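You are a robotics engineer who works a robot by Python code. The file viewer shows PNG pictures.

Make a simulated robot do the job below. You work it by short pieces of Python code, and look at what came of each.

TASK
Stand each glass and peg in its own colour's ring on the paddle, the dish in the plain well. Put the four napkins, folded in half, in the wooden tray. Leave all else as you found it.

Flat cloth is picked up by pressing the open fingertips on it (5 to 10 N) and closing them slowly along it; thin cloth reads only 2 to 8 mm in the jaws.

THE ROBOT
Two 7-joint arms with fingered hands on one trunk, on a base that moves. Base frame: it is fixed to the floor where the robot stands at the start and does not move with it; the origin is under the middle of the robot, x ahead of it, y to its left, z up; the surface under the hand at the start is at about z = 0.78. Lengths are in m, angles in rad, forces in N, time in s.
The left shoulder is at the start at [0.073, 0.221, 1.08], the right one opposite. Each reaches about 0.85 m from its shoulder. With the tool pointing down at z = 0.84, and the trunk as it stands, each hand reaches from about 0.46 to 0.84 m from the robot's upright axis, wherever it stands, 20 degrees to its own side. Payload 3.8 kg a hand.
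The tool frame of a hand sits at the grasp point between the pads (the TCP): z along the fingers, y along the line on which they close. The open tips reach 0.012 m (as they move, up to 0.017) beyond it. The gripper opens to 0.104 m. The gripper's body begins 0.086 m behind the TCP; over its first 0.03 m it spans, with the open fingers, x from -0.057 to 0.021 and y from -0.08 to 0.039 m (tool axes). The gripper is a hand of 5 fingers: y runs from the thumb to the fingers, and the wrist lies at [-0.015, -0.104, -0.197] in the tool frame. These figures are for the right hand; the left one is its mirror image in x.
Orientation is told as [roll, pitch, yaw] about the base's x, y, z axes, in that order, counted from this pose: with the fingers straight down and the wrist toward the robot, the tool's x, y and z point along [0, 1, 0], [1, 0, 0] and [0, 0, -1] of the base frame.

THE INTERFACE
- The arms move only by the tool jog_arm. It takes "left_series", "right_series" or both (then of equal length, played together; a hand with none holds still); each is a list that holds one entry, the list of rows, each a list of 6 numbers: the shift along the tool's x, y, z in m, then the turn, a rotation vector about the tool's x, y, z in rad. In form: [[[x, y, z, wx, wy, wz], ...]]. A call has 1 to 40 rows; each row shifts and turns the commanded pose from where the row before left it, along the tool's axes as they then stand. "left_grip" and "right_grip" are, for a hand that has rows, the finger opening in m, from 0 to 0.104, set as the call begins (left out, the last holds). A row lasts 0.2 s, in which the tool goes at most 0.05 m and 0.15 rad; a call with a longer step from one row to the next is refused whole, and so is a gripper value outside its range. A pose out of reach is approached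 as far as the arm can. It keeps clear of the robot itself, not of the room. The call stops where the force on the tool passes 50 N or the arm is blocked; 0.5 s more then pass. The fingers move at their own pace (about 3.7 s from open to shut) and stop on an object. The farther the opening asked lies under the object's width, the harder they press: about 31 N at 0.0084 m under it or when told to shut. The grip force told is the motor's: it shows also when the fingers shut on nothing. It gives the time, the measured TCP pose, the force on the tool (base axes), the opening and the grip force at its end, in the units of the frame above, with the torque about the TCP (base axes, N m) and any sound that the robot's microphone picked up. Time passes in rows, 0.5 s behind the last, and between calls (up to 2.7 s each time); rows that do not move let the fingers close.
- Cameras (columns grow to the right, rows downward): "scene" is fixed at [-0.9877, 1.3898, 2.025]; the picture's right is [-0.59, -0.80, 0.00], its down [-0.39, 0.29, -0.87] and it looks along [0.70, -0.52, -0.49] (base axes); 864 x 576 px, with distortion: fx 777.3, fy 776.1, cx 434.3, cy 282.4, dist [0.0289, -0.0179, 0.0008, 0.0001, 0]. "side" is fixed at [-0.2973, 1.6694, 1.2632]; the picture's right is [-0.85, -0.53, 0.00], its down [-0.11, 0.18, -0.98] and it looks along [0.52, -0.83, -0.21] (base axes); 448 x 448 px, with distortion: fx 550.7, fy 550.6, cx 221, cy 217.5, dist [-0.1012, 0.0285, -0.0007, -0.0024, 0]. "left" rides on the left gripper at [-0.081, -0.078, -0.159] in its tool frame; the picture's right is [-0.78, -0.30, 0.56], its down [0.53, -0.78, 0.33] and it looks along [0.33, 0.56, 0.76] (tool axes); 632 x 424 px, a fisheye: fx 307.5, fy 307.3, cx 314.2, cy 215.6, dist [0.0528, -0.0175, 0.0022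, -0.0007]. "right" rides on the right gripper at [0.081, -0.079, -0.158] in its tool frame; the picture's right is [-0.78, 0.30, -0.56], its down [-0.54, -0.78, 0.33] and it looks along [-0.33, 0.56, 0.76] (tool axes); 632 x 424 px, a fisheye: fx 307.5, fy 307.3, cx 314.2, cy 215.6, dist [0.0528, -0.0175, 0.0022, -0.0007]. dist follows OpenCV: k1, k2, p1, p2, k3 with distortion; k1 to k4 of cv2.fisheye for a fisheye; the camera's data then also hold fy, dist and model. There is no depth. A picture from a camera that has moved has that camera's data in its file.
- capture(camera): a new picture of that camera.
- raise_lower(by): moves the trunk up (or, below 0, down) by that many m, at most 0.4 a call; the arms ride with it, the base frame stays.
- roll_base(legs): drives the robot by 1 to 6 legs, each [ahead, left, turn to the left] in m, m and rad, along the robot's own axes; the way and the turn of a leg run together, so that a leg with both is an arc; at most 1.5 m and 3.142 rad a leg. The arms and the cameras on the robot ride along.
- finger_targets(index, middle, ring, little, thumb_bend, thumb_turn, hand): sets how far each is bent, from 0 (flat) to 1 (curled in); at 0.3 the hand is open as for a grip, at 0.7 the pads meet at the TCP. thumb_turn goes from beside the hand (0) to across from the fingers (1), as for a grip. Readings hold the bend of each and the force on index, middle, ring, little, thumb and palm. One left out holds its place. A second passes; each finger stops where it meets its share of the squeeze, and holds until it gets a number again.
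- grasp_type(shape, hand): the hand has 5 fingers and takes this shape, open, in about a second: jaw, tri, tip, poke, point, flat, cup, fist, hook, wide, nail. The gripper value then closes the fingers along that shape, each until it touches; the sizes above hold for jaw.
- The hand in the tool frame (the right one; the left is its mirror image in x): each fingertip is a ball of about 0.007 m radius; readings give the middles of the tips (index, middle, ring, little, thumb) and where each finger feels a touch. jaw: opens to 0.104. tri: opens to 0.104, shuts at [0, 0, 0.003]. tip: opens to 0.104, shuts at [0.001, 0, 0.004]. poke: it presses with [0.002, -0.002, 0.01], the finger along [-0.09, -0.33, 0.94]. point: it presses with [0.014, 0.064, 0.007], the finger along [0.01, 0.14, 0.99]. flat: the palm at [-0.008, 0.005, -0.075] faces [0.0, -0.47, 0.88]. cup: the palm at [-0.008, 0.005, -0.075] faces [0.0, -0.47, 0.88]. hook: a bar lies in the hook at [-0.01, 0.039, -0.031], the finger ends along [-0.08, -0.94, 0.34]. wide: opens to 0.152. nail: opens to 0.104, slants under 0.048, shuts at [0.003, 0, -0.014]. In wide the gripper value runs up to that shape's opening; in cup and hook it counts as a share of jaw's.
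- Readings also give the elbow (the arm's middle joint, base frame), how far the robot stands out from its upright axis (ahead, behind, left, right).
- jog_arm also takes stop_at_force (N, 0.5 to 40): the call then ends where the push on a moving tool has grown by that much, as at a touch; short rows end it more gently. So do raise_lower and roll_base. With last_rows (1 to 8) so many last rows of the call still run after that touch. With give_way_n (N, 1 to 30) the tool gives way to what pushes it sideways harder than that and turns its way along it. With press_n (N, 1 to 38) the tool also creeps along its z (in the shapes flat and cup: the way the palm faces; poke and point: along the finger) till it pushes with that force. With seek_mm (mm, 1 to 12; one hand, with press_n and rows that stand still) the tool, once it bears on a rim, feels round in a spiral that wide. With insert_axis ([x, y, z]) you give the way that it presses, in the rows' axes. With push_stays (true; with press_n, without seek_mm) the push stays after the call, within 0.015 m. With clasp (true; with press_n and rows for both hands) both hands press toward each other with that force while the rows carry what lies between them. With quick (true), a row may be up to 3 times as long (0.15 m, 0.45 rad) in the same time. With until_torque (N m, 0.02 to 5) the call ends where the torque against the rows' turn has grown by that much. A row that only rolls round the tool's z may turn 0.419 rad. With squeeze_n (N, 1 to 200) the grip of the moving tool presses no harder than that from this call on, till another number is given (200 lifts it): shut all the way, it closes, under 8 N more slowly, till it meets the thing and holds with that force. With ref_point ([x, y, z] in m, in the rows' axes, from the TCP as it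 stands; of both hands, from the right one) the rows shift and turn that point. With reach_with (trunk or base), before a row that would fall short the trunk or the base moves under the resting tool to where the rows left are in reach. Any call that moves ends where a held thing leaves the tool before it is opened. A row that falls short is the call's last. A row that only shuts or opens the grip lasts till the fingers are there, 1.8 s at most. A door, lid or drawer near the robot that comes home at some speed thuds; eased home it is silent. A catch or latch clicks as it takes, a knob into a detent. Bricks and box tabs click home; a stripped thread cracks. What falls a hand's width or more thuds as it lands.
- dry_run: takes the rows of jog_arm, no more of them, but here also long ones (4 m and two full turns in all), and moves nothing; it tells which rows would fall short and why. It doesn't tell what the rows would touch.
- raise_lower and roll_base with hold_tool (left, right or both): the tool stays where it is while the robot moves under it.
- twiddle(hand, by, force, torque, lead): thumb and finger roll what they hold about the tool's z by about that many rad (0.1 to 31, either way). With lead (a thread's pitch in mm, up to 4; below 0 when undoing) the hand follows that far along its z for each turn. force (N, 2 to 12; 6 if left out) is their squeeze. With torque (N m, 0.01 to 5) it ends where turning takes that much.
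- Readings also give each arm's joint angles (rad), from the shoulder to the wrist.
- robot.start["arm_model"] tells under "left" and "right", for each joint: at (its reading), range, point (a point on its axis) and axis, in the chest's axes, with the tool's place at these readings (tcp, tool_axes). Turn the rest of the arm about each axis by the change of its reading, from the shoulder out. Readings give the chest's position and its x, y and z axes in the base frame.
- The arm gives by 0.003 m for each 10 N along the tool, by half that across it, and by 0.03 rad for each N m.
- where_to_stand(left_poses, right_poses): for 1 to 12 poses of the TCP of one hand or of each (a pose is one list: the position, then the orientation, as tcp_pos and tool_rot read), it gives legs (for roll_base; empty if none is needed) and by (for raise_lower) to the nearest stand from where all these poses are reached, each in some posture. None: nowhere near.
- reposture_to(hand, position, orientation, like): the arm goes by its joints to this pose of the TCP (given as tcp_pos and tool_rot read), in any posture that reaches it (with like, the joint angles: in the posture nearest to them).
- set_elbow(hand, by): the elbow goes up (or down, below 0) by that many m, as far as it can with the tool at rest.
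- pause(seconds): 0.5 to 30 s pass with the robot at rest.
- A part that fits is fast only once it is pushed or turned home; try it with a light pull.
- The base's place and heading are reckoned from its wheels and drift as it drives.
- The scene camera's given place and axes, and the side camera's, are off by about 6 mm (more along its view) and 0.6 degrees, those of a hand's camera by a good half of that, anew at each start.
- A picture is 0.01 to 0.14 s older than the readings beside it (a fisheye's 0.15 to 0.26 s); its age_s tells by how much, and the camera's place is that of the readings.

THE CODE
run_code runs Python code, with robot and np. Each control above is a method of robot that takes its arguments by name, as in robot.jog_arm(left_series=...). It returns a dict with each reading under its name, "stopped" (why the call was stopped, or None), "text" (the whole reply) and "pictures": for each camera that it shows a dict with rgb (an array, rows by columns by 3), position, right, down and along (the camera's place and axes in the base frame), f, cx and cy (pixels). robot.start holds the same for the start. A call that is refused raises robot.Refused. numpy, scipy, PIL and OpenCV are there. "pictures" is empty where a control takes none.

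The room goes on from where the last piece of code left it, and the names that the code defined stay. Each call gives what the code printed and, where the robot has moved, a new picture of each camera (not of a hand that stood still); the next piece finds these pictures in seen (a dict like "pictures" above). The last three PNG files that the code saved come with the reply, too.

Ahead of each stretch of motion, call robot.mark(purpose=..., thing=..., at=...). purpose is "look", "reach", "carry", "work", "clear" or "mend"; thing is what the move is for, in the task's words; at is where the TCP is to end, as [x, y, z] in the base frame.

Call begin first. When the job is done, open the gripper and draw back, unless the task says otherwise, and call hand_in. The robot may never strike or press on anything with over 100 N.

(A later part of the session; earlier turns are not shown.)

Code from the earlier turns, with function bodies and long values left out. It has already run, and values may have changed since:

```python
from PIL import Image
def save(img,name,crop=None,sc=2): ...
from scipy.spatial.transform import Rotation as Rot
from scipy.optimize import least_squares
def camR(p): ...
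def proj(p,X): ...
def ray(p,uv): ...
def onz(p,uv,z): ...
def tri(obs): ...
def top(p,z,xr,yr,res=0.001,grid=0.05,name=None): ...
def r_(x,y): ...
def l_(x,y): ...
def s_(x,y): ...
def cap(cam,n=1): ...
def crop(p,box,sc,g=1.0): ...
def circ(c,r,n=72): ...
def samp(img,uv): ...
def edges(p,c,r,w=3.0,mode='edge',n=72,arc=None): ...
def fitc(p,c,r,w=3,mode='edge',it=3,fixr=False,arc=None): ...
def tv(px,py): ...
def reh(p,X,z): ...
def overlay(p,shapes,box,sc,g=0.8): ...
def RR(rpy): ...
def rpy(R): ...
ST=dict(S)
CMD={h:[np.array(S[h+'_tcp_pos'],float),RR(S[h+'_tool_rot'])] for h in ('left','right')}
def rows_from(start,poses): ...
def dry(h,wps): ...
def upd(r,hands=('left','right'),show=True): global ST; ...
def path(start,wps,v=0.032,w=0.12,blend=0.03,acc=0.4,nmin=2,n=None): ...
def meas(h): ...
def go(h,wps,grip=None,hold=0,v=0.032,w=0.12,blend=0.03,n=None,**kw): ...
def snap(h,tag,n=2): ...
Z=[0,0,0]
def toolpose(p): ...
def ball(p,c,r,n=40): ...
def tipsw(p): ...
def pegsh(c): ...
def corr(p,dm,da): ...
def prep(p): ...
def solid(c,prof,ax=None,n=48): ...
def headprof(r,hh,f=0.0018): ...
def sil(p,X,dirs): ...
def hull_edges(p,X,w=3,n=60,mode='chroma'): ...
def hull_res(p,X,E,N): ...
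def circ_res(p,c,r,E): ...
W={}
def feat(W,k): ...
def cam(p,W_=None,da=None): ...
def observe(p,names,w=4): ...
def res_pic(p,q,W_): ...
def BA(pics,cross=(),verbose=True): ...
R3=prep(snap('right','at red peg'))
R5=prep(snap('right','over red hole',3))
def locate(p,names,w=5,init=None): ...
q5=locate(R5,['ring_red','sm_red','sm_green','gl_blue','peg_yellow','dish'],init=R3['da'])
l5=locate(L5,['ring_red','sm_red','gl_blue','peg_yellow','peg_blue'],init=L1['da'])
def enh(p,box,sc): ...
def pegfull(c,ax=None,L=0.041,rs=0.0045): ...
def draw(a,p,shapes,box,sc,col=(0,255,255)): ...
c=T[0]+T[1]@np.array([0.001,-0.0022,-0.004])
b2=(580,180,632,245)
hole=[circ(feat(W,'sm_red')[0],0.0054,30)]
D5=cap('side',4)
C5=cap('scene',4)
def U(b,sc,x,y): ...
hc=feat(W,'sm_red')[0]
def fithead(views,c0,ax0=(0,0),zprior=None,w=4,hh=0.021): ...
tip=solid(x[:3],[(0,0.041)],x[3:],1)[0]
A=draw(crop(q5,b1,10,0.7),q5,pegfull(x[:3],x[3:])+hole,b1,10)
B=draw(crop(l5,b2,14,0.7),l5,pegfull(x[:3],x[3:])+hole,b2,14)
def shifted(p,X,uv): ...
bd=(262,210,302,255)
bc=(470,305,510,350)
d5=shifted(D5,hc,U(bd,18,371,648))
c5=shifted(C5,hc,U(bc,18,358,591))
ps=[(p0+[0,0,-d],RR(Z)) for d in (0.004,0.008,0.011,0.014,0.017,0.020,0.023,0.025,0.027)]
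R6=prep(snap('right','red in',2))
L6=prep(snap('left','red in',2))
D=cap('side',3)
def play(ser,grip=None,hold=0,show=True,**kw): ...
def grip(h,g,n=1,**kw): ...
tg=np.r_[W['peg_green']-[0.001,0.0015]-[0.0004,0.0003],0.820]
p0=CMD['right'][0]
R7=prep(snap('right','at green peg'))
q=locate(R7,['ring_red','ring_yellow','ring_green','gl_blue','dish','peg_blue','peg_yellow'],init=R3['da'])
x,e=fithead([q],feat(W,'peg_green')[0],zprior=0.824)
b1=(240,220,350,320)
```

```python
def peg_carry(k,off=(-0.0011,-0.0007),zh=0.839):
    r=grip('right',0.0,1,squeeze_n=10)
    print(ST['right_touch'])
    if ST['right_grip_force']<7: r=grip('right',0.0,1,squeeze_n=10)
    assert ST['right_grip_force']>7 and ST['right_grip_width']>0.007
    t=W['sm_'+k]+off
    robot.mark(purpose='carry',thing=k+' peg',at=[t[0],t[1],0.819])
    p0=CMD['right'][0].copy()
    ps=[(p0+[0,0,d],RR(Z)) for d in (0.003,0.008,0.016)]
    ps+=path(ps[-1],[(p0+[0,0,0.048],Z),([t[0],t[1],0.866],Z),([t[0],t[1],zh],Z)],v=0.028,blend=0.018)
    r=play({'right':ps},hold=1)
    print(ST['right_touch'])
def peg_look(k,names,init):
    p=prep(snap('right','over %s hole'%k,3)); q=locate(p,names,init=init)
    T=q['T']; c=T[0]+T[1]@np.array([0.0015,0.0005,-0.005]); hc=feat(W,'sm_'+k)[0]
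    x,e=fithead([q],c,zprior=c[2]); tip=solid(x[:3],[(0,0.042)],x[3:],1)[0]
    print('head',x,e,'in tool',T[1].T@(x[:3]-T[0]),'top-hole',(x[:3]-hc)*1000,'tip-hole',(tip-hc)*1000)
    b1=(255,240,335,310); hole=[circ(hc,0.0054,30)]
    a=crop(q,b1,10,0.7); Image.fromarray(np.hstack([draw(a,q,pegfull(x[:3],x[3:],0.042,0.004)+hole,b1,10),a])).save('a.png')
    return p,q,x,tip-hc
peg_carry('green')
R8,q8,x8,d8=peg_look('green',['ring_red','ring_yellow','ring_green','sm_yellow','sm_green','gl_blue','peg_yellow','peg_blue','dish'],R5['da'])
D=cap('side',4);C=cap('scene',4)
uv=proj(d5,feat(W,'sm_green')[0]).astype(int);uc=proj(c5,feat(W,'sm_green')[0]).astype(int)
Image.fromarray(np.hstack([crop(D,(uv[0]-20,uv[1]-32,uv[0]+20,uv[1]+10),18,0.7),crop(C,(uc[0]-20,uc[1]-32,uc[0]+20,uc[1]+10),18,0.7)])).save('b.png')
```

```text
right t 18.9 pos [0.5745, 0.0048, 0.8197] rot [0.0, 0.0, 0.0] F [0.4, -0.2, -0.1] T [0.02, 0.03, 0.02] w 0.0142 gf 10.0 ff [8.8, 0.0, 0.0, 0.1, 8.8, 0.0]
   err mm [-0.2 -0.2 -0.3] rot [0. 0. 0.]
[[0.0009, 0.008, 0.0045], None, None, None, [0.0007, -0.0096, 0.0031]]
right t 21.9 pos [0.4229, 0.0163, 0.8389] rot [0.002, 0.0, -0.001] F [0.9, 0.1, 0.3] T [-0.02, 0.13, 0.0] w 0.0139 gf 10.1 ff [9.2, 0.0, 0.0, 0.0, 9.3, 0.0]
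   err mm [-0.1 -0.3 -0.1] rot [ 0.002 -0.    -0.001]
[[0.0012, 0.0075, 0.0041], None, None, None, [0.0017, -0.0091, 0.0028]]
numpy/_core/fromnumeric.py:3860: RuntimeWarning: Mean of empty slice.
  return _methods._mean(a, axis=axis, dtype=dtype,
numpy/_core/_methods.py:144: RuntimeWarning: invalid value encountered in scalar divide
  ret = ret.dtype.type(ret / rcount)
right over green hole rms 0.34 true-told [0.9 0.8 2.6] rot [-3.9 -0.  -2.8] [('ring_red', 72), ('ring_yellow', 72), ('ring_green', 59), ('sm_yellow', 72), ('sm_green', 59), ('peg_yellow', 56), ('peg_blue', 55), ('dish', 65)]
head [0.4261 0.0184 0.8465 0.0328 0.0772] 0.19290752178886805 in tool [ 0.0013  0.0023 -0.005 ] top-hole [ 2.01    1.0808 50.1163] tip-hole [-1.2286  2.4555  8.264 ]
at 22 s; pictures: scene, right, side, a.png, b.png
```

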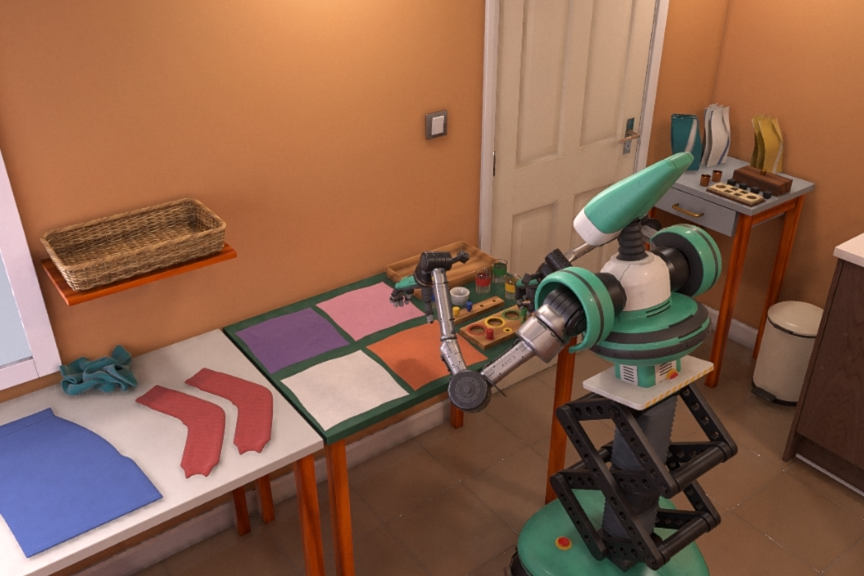

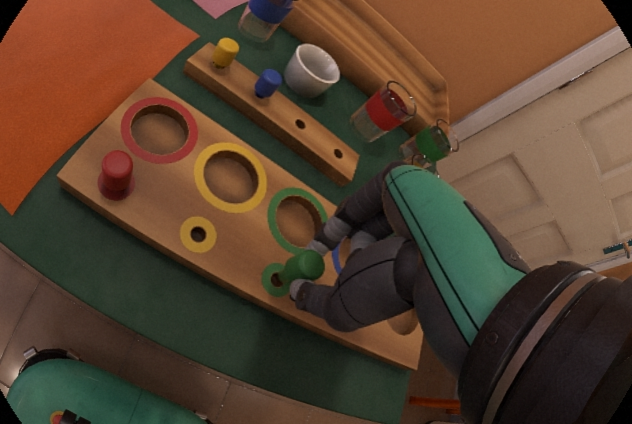

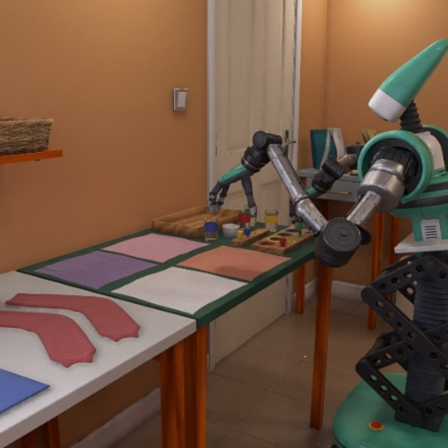

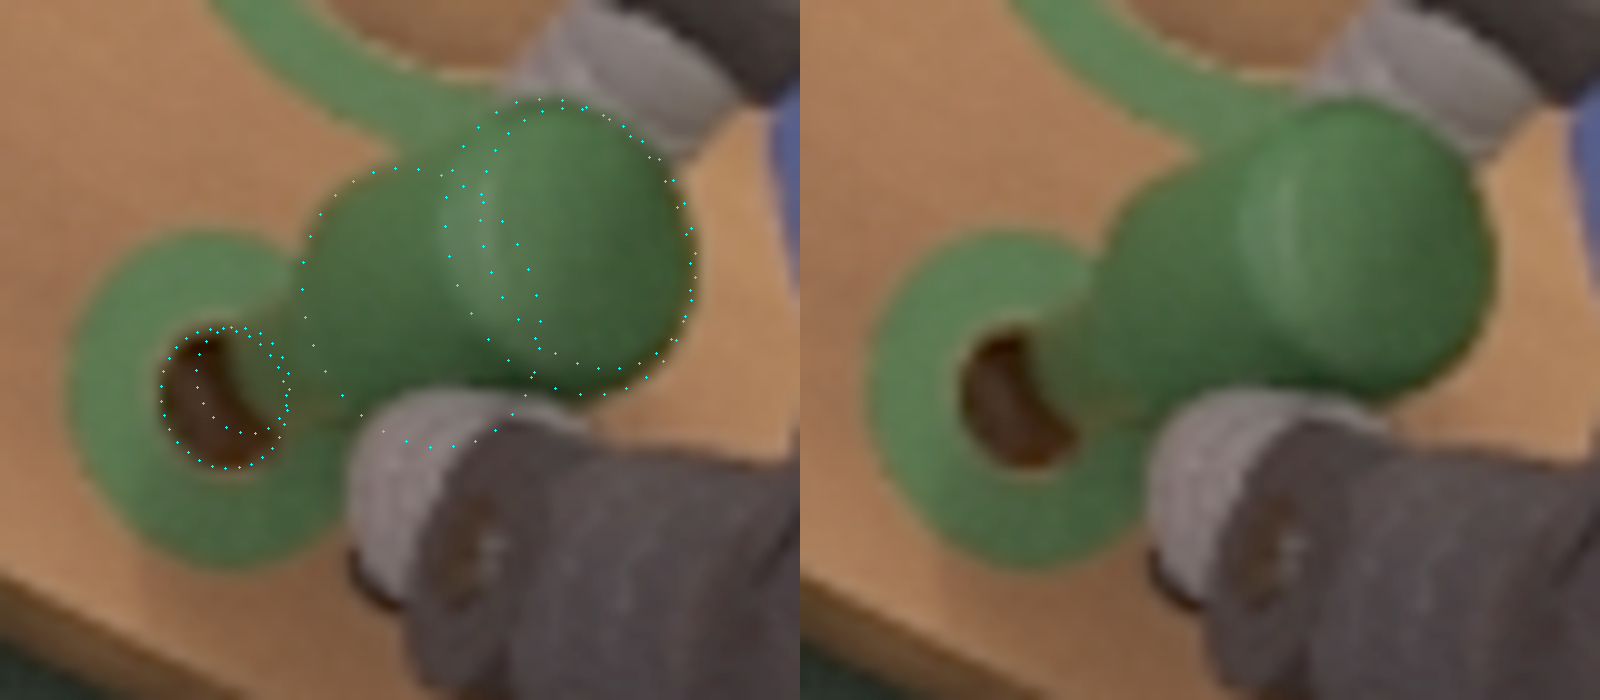

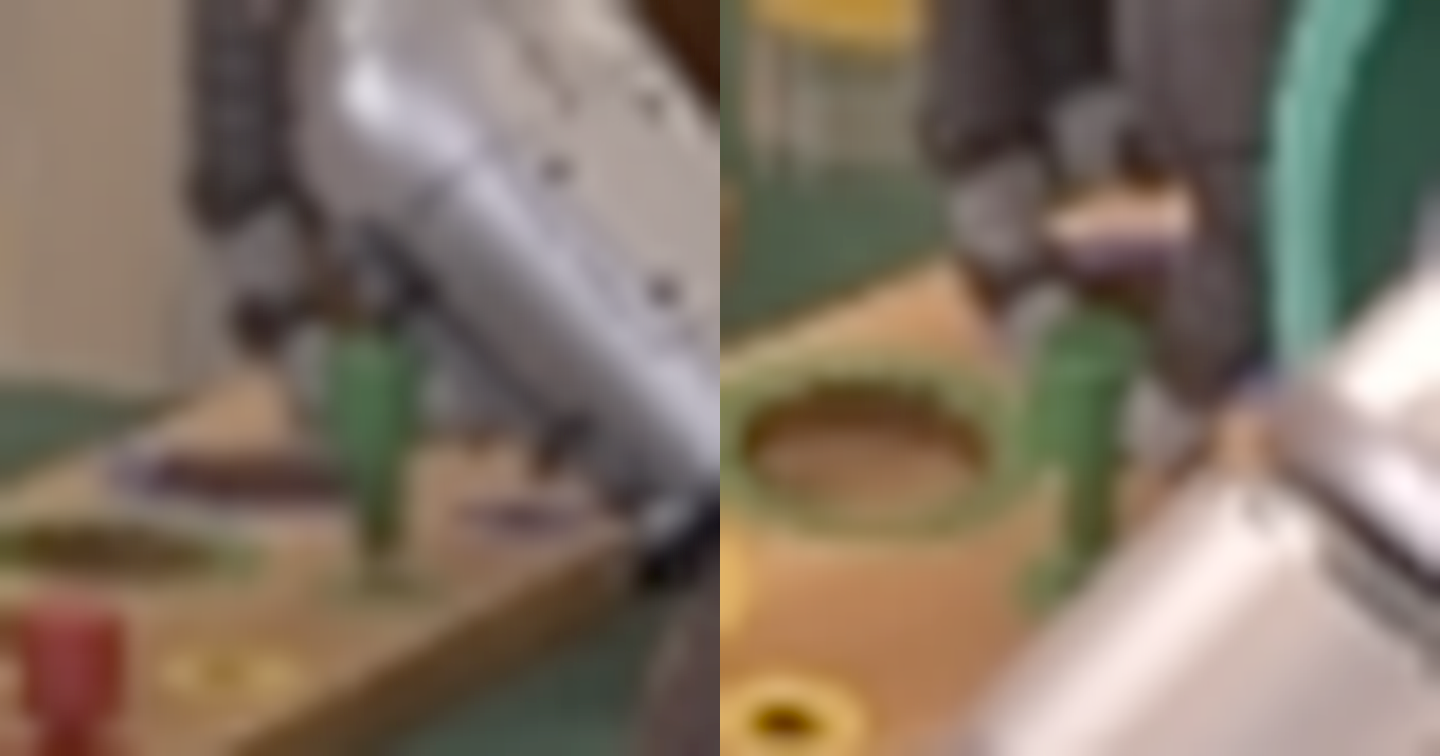

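```python
def tipoff(q,k,xy,hs=(0.005,0.007,0.009)):
    hc=feat(W,'sm_'+k)[0]
    for h in hs: print(h,(onz(q,U((255,240,335,310),10,*xy),hc[2]+h)-hc)*1000)
tipoff(q8,'green',(275,372))
def peg_in(d,zend=0.816):
    p0=CMD['right'][0]+[d[0],d[1],0]; n=int(round((p0[2]-zend)/0.003))
    ps=[(np.r_[p0[:2],z],RR(Z)) for z in np.linspace(p0[2],zend,n+1)[1:]]
    r=play({'right':ps},stop_at_force=3); print(ST['right_touch'])
    p=snap('right','in',2); Image.fromarray(crop(p,(255,235,335,315),9,0.7)).save('a.png')
peg_in((-0.0003,-0.0003))
```

```text
0.005 [ 1.8848 -1.0409  5.    ]
0.007 [ 1.0752 -0.2116  7.    ]
0.009 [0.2656 0.6177 9.    ]
STOPPED: stopped in row 5 (right hand): the force on the tool changed by as much as was asked; the commanded pose now lies on the row's line, as far along as the tool got
right t 23.5 pos [0.4232, 0.0159, 0.8293] rot [0.002, 0.0, 0.0] F [-0.3, -0.5, -0.1] T [0.04, 0.0, 0.03] w 0.0128 gf 9.8 ff [9.5, 0.1, 0.0, 0.0, 9.7, 0.0]
   err mm [ 0.5 -0.4 -0. ] rot [0.002 0.    0.   ]
[[0.0015, 0.0088, 0.0044], None, None, None, [0.001, -0.0095, 0.003]]
at 24 s; pictures: scene, right, side, a.png
```

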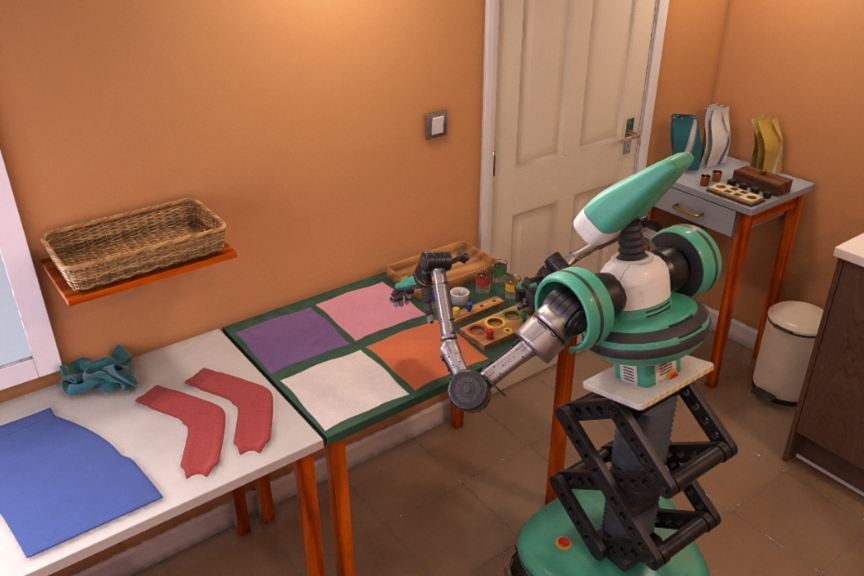

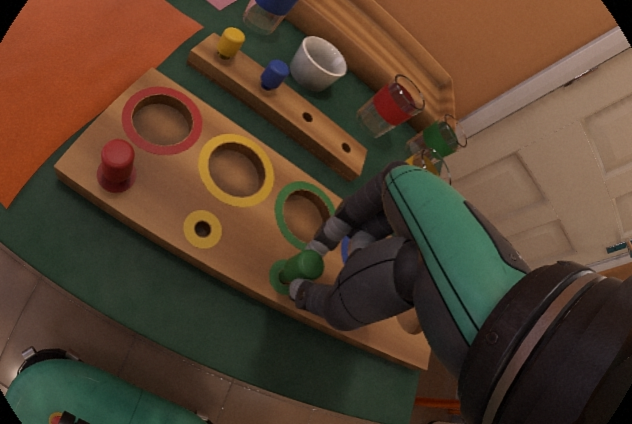

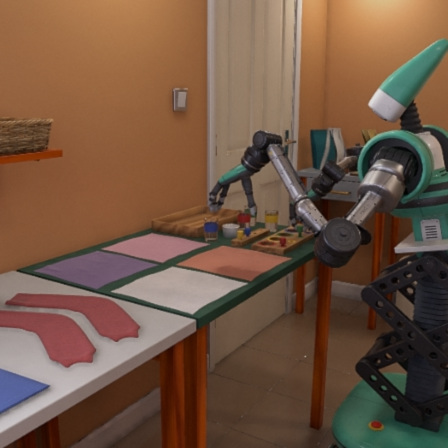

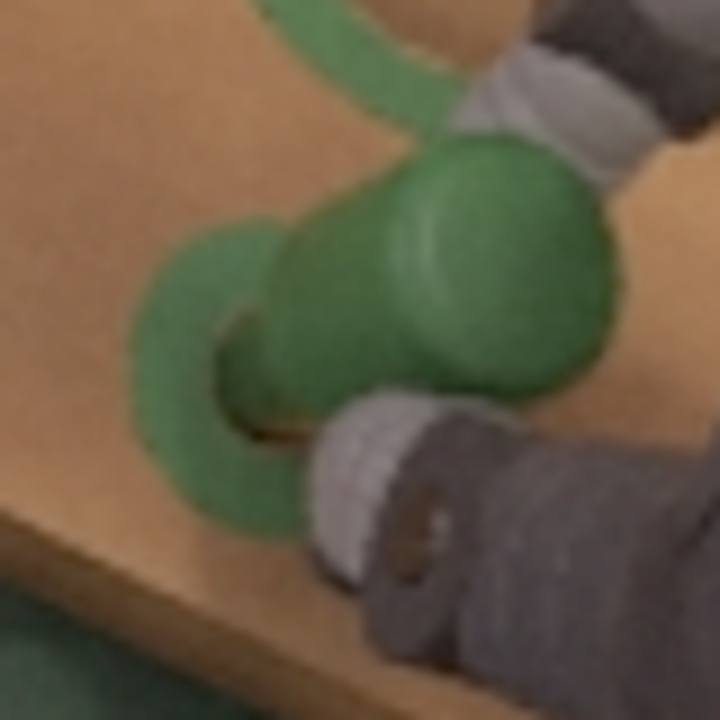

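```python
peg_in((-0.0005,-0.0002))
```

```text
STOPPED: stopped in row 4 (right hand): the force on the tool changed by as much as was asked; the commanded pose now lies on the row's line, as far along as the tool got
right t 25.0 pos [0.4224, 0.0156, 0.819] rot [0.002, 0.0, 0.0] F [0.0, -0.8, 1.4] T [0.02, 0.03, 0.01] w 0.0128 gf 10.2 ff [9.9, 0.1, 0.0, 0.0, 10.0, 0.1]
   err mm [ 0.2 -0.5 -0. ] rot [0.002 0.    0.   ]
[[0.0009, 0.0085, 0.0044], None, None, None, [0.0016, -0.0106, 0.0028]]
at 25 s; pictures: scene, right, side, a.png
```

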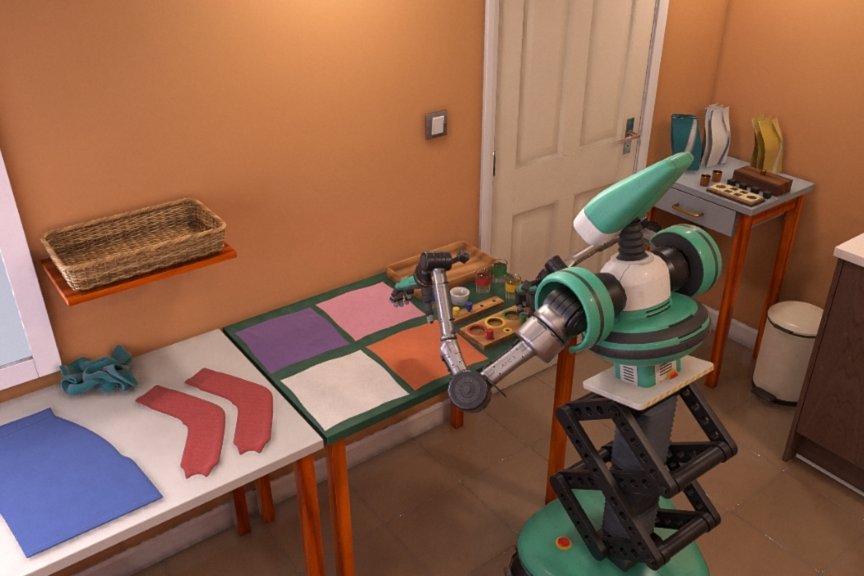

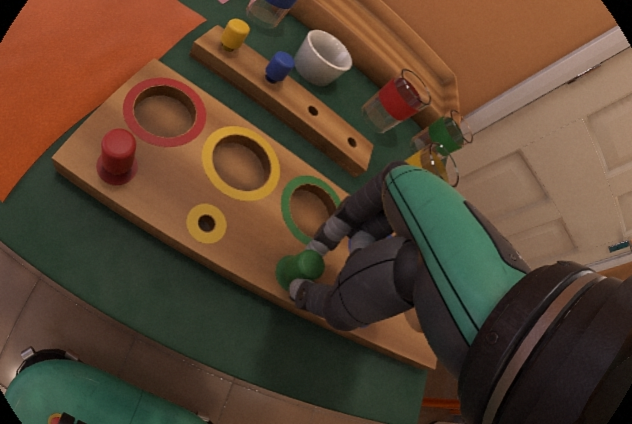

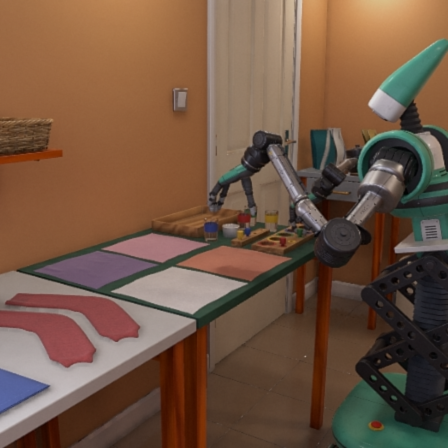

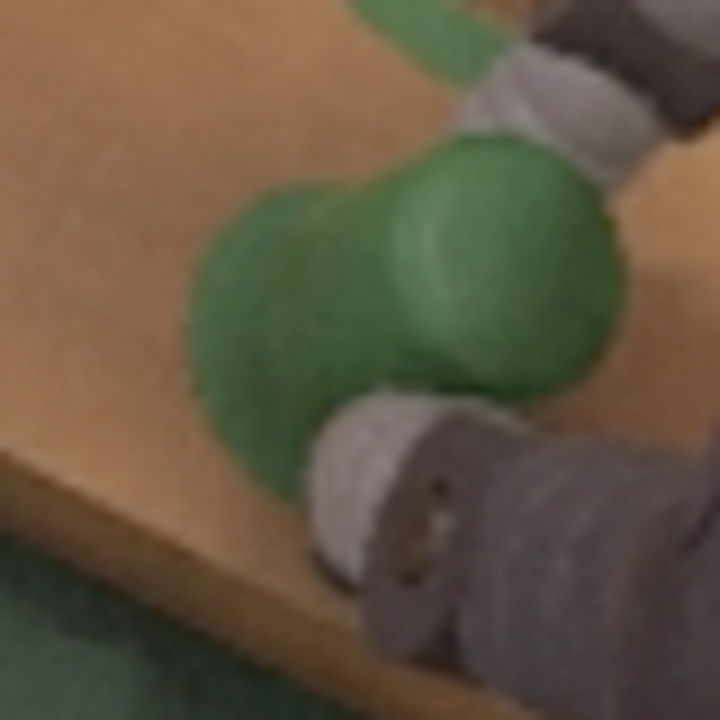

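```python
import warnings; warnings.filterwarnings('ignore')
def peg_next(prev,k,names,off=(0.0012,0.0018)):
    p0=CMD['right'][0].copy()
    robot.mark(purpose='clear',thing=prev+' peg',at=[p0[0],p0[1],0.87])
    grip('right',0.032)
    tg=np.r_[W['peg_'+k]-off,0.820]
    robot.mark(purpose='reach',thing=k+' peg',at=list(tg))
    r=go('right',[([p0[0],p0[1],0.868],Z),([tg[0],tg[1],0.872],Z),(tg,Z)],v=0.028,blend=0.018,hold=1)
    p=prep(snap('right','at %s peg'%k)); q=locate(p,names,init=R3['da'])
    x,e=fithead([q],feat(W,'peg_'+k)[0],zprior=0.824);print(x,e,'in tool',q['T'][1].T@(x[:3]-q['T'][0]))
    b1=(240,220,350,320)
    Image.fromarray(draw(crop(q,b1,7,0.7),q,pegfull(x[:3],x[3:]),b1,7)).save('a.png'); return p
R9=peg_next('green','blue',['ring_red','ring_yellow','ring_green','gl_blue','dish','peg_yellow'])
```

```text
right t 26.7 pos [0.4226, 0.0158, 0.8185] rot [0.002, 0.0, 0.0] F [-0.2, 0.6, 0.1] T [-0.09, -0.01, -0.04] w 0.0316 gf 0.0 ff [0.1, 0.0, 0.0, 0.0, 0.1, 0.1]
   err mm [ 0.4 -0.3 -0.5] rot [0.002 0.    0.   ]
right t 29.7 pos [0.575, 0.105, 0.82] rot [0.0, 0.0, 0.0] F [-0.1, -0.1, -0.5] T [0.02, -0.05, 0.01] w 0.0316 gf 0.0 ff [0.1, 0.0, 0.1, 0.0, 0.0, 0.1]
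   err mm [-0.2  0.1  0. ] rot [0. 0. 0.]
right at blue peg rms 0.42 true-told [ 1.3  1.2 -0.4] rot [-1.8  2.4 -3.5] [('ring_red', 54), ('ring_yellow', 37), ('ring_green', 25), ('gl_blue', 71), ('dish', 41), ('peg_yellow', 59)]
[0.5764 0.1069 0.8239 0.0051 0.0162] 0.19082363376024603 in tool [ 0.0007  0.0001 -0.0042]
at 30 s; pictures: scene, right, side, a.png
```

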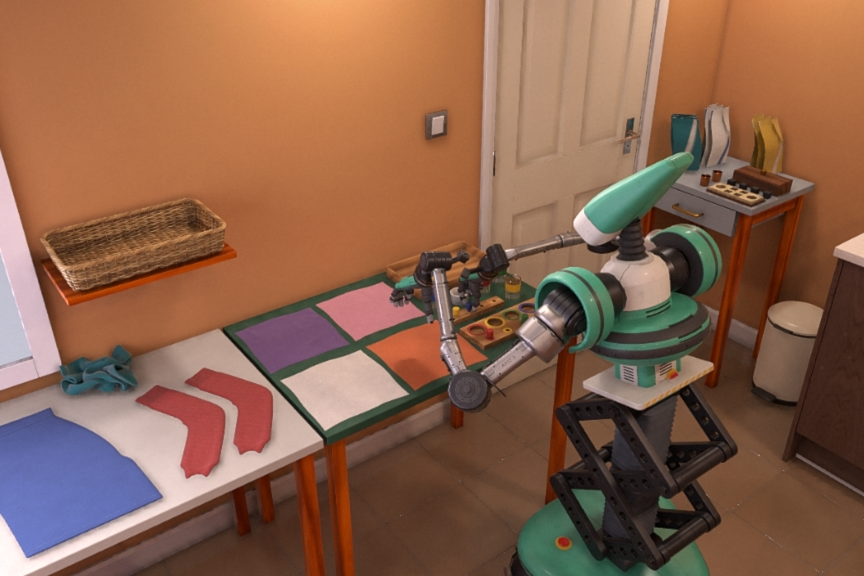

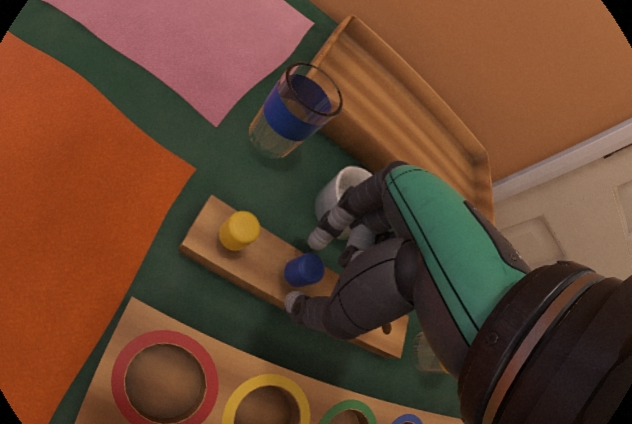

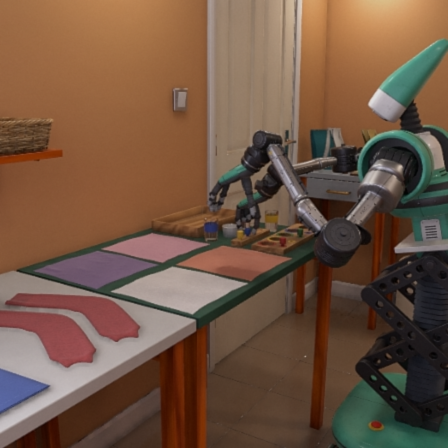

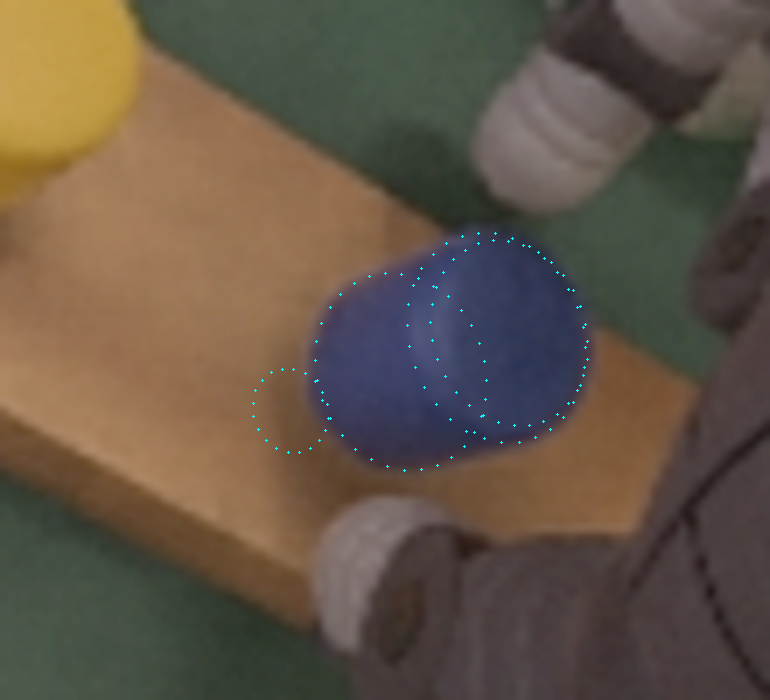

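```python
peg_carry('blue',off=(-0.0017,-0.0011))
R10,q10,x10,d10=peg_look('blue',['ring_red','ring_yellow','ring_green','ring_blue','sm_yellow','sm_blue','gl_red','gl_yellow','gl_green'],R8['da'])
```

```text
right t 31.2 pos [0.5749, 0.1049, 0.82] rot [0.0, 0.0, 0.0] F [0.0, -0.6, -0.8] T [0.09, -0.06, 0.05] w 0.013 gf 10.1 ff [9.9, 0.1, 0.0, 0.1, 9.8, 0.0]
   err mm [-0.3 -0.   0. ] rot [0. 0. 0.]
[[0.0013, 0.009, 0.0034], None, None, None, [0.0006, -0.0092, 0.0027]]
right t 34.8 pos [0.4231, -0.0521, 0.8387] rot [0.0, 0.0, 0.0] F [-0.6, 0.0, -0.7] T [0.01, -0.13, 0.0] w 0.0133 gf 9.4 ff [10.1, 0.1, 0.0, 0.0, 10.2, 0.1]
   err mm [-0.  -0.3 -0.3] rot [0. 0. 0.]
[[0.0009, 0.0088, 0.0033], None, None, None, [0.0008, -0.0102, 0.0025]]
right over blue hole rms 0.33 true-told [-0.1  1.3 -0. ] rot [-3.6  2.8 -3.4] [('ring_red', 72), ('ring_yellow', 72), ('ring_green', 72), ('ring_blue', 61), ('sm_yellow', 72), ('sm_blue', 62), ('gl_red', 63), ('gl_yellow', 57), ('gl_green', 46)]
head [ 0.4259 -0.0494  0.8437  0.0166  0.0728] 0.2022555378663924 in tool [ 0.0014  0.0029 -0.005 ] top-hole [ 1.0545  1.2813 47.286 ] tip-hole [-2.0006  1.9763  5.403 ]
at 35 s; pictures: scene, right, side, a.png
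```

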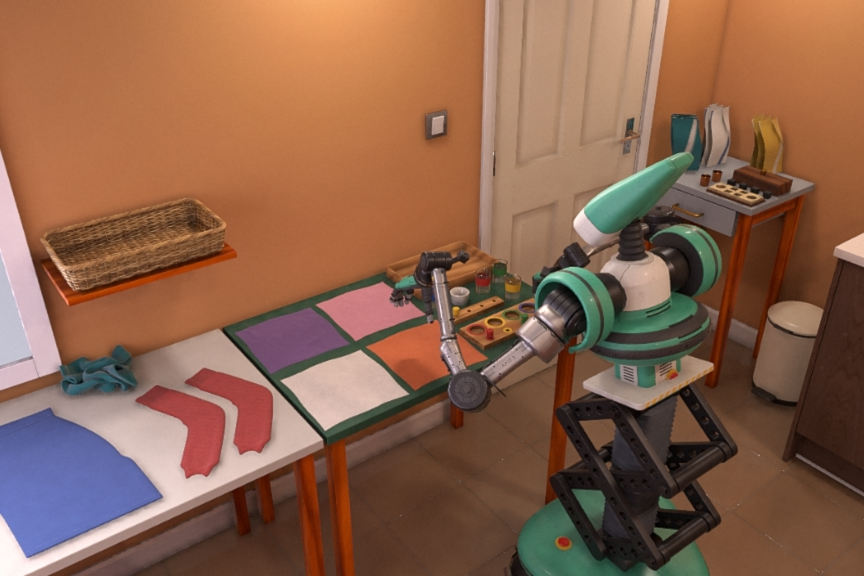

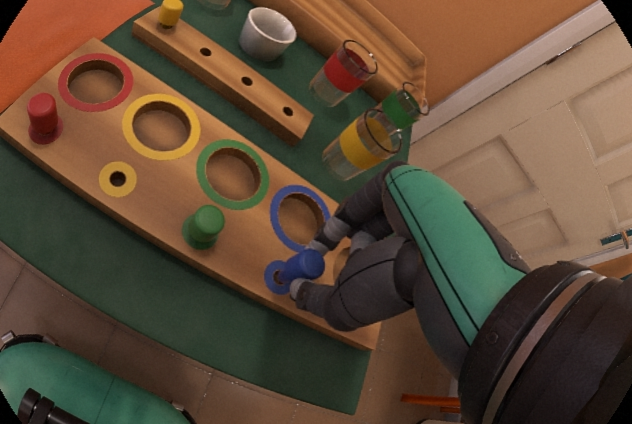

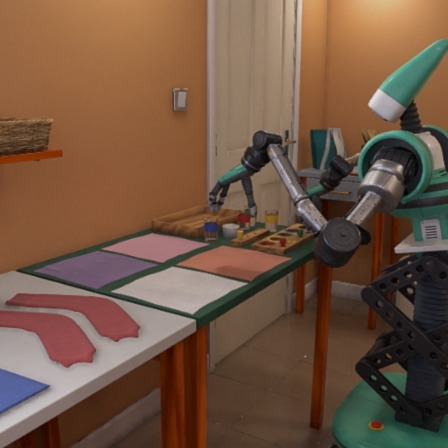

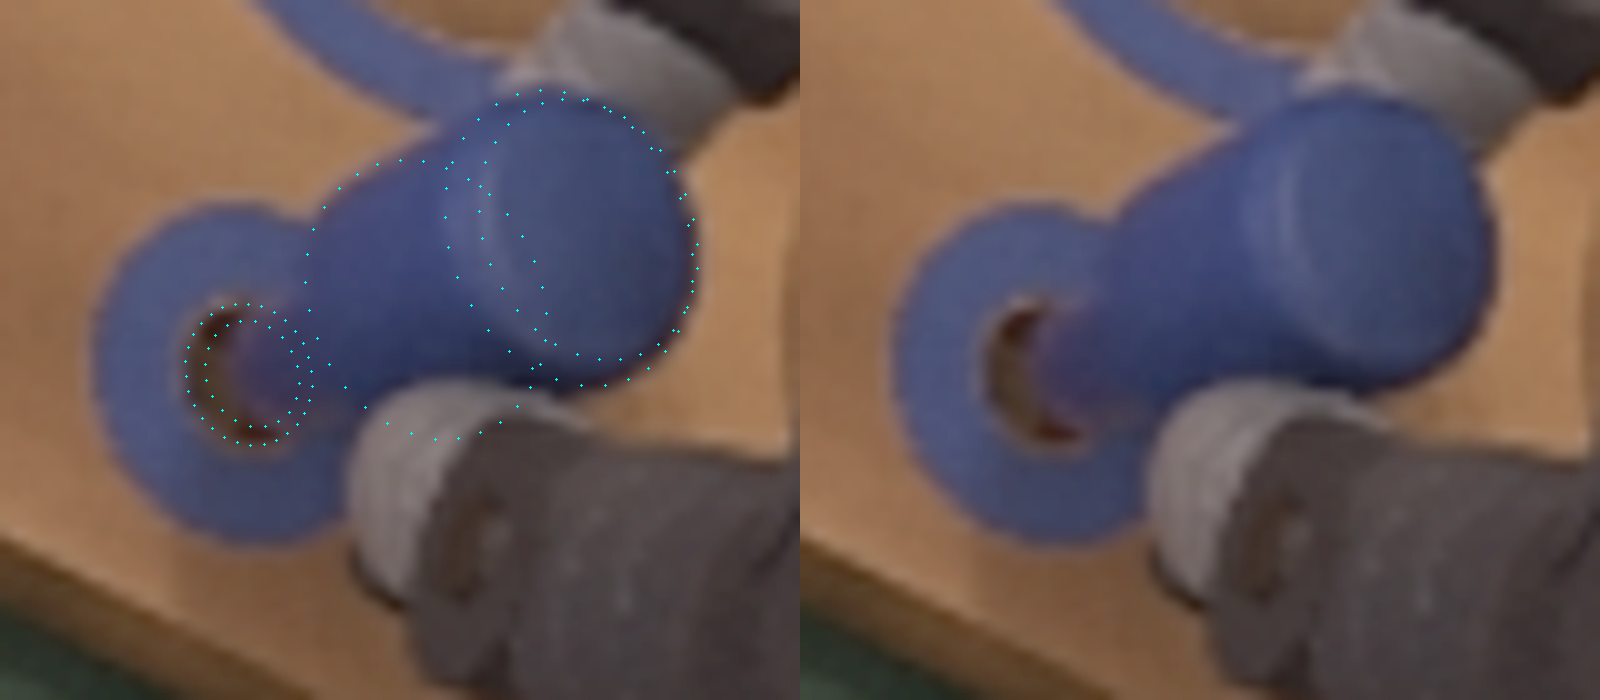

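```python
tipoff(q10,'blue',(280,366),(0.004,0.0054,0.007))
hc=feat(W,'sm_blue')[0]; d=onz(q10,U((255,240,335,310),10,280,366),hc[2]+0.0054)-hc
d=-d[:2]+[-0.0005,0.0]; print(d); assert np.abs(d).max()<0.002
peg_in(d,0.817)
```

```text
0.004 [ 0.1694 -0.4487  4.    ]
0.0054 [-0.3989  0.1327  5.4   ]
0.007 [-1.0484  0.7973  7.    ]
[-0.0001 -0.0001]
STOPPED: stopped in row 5 (right hand): the force on the tool changed by as much as was asked; the commanded pose now lies on the row's line, as far along as the tool got
right t 36.4 pos [0.4234, -0.0525, 0.8283] rot [0.0, 0.0, 0.0] F [0.4, 0.2, 0.0] T [-0.04, -0.01, -0.01] w 0.0133 gf 9.4 ff [10.3, 0.0, 0.0, 0.1, 9.7, 0.0]
   err mm [ 0.4 -0.6 -0. ] rot [0. 0. 0.]
[[0.0006, 0.0097, 0.0044], None, None, None, [0.0009, -0.0098, 0.003]]
at 36 s; pictures: scene, right, side, a.png
```

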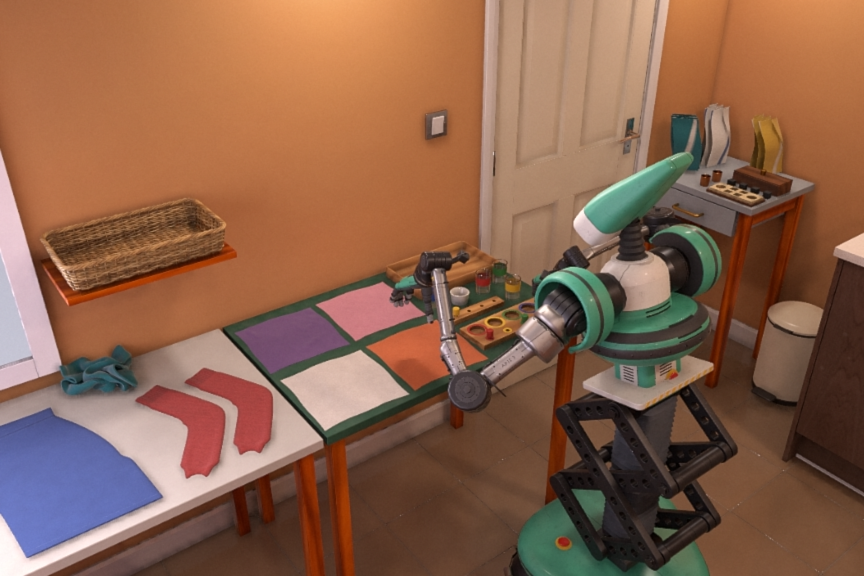

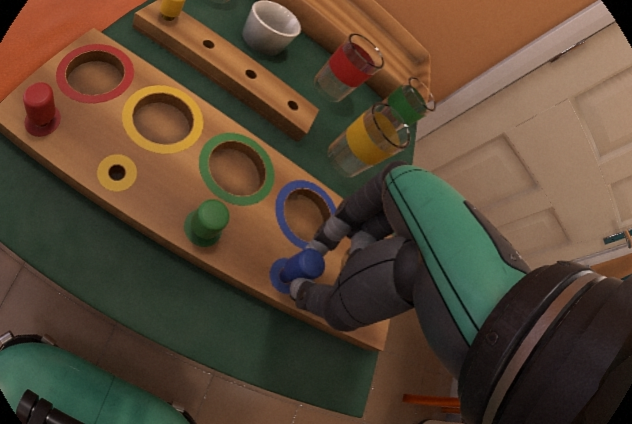

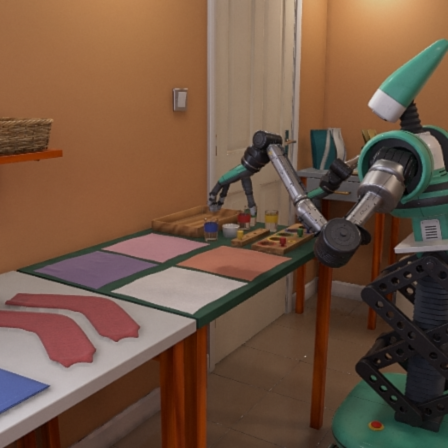

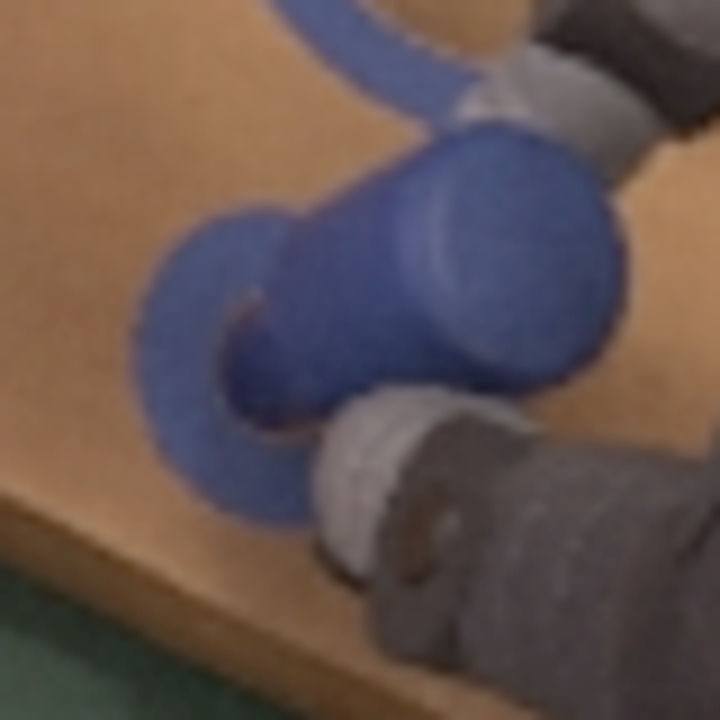

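```python
peg_in((-0.0002,0.0003),0.816)
```

```text
STOPPED: stopped in row 4 (right hand): the force on the tool changed by as much as was asked; the commanded pose now lies on the row's line, as far along as the tool got
right t 38.0 pos [0.4231, -0.052, 0.8188] rot [0.002, -0.002, 0.0] F [1.1, -0.8, 0.7] T [0.0, -0.01, 0.01] w 0.0133 gf 10.2 ff [10.6, 0.0, 0.1, 0.1, 9.7, 0.1]
   err mm [ 0.3 -0.4 -0. ] rot [ 0.002 -0.002  0.   ]
[[0.0012, 0.0087, 0.0045], None, None, None, [0.0016, -0.0098, 0.0037]]
at 38 s; pictures: scene, right, side, a.png
```

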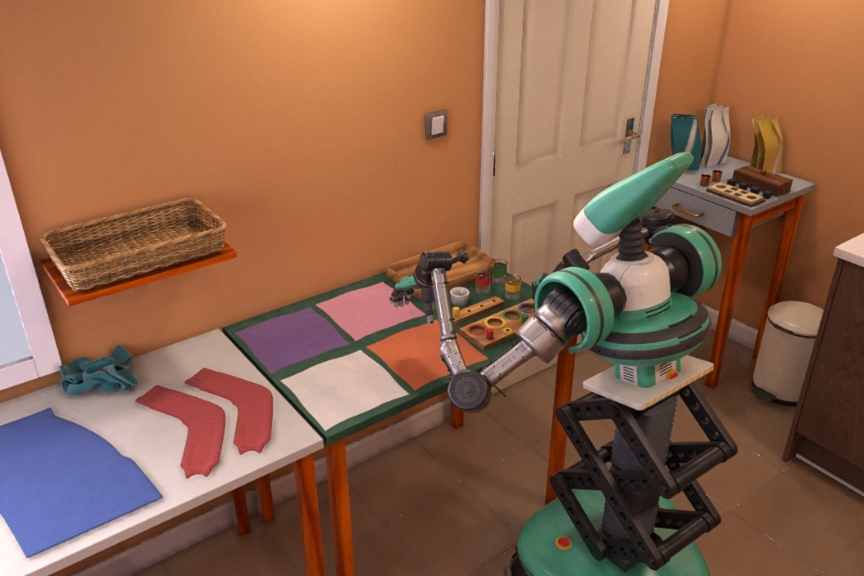

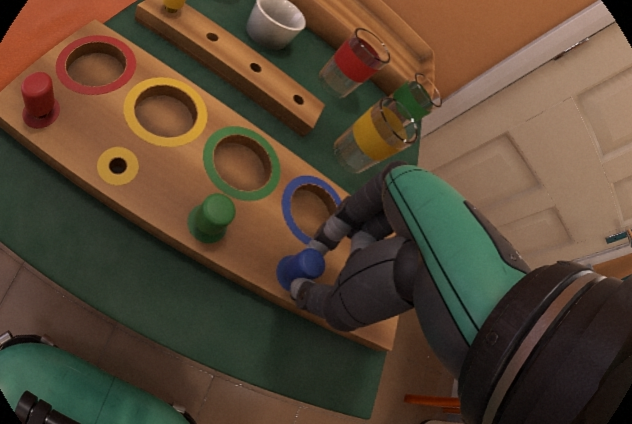

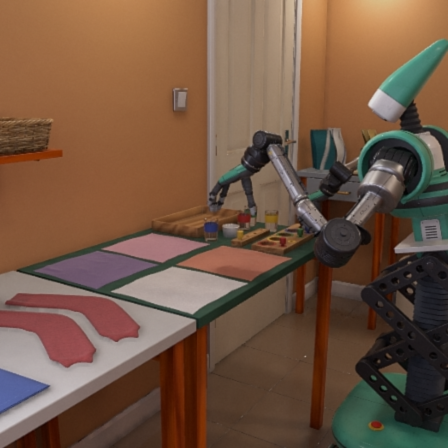

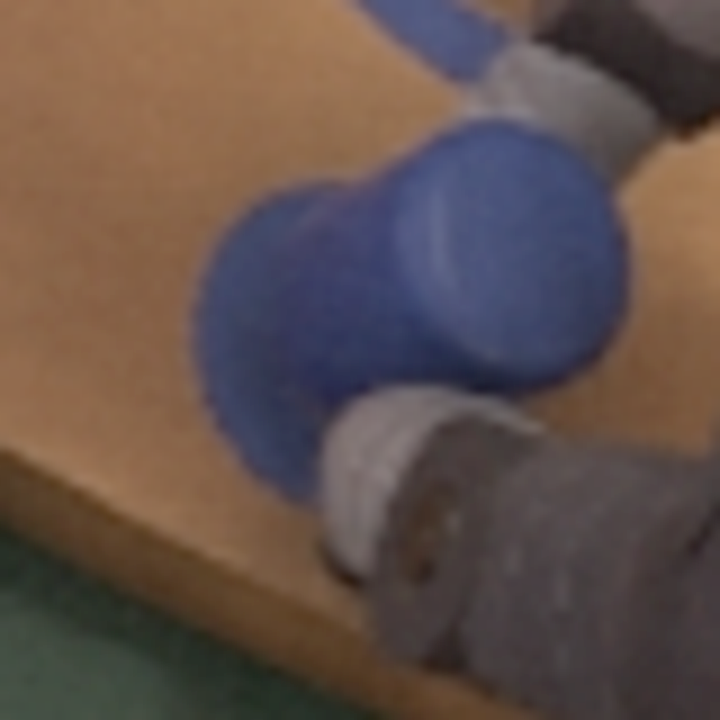

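```python
R11=peg_next('blue','yellow',['ring_red','gl_blue'],off=(0.002,0.002))
```

```text
right t 39.7 pos [0.4231, -0.0518, 0.8185] rot [0.002, 0.0, 0.0] F [0.4, -0.6, -0.4] T [0.08, 0.02, 0.04] w 0.0299 gf 0.1 ff [0.0, 0.0, 0.0, 0.1, 0.0, 0.1]
   err mm [ 0.3 -0.2 -0.3] rot [0.002 0.    0.   ]
right t 43.1 pos [0.5743, 0.1548, 0.8199] rot [-0.002, 0.0, 0.0] F [-0.7, -0.5, 0.4] T [0.06, -0.05, 0.03] w 0.0299 gf 0.1 ff [0.1, 0.1, 0.0, 0.0, 0.0, 0.0]
   err mm [-0.2  0.2 -0.1] rot [-0.002  0.     0.   ]
right at yellow peg rms 0.26 true-told [1.1 0.1 4.1] rot [-2.7  1.3 -2.9] [('ring_red', 42), ('gl_blue', 71)]
[ 0.5746  0.1587  0.8277 -0.0073  0.0192] 0.19144535455728828 in tool [ 0.0038 -0.0008 -0.0037]
at 43 s; pictures: scene, right, side, a.png
```

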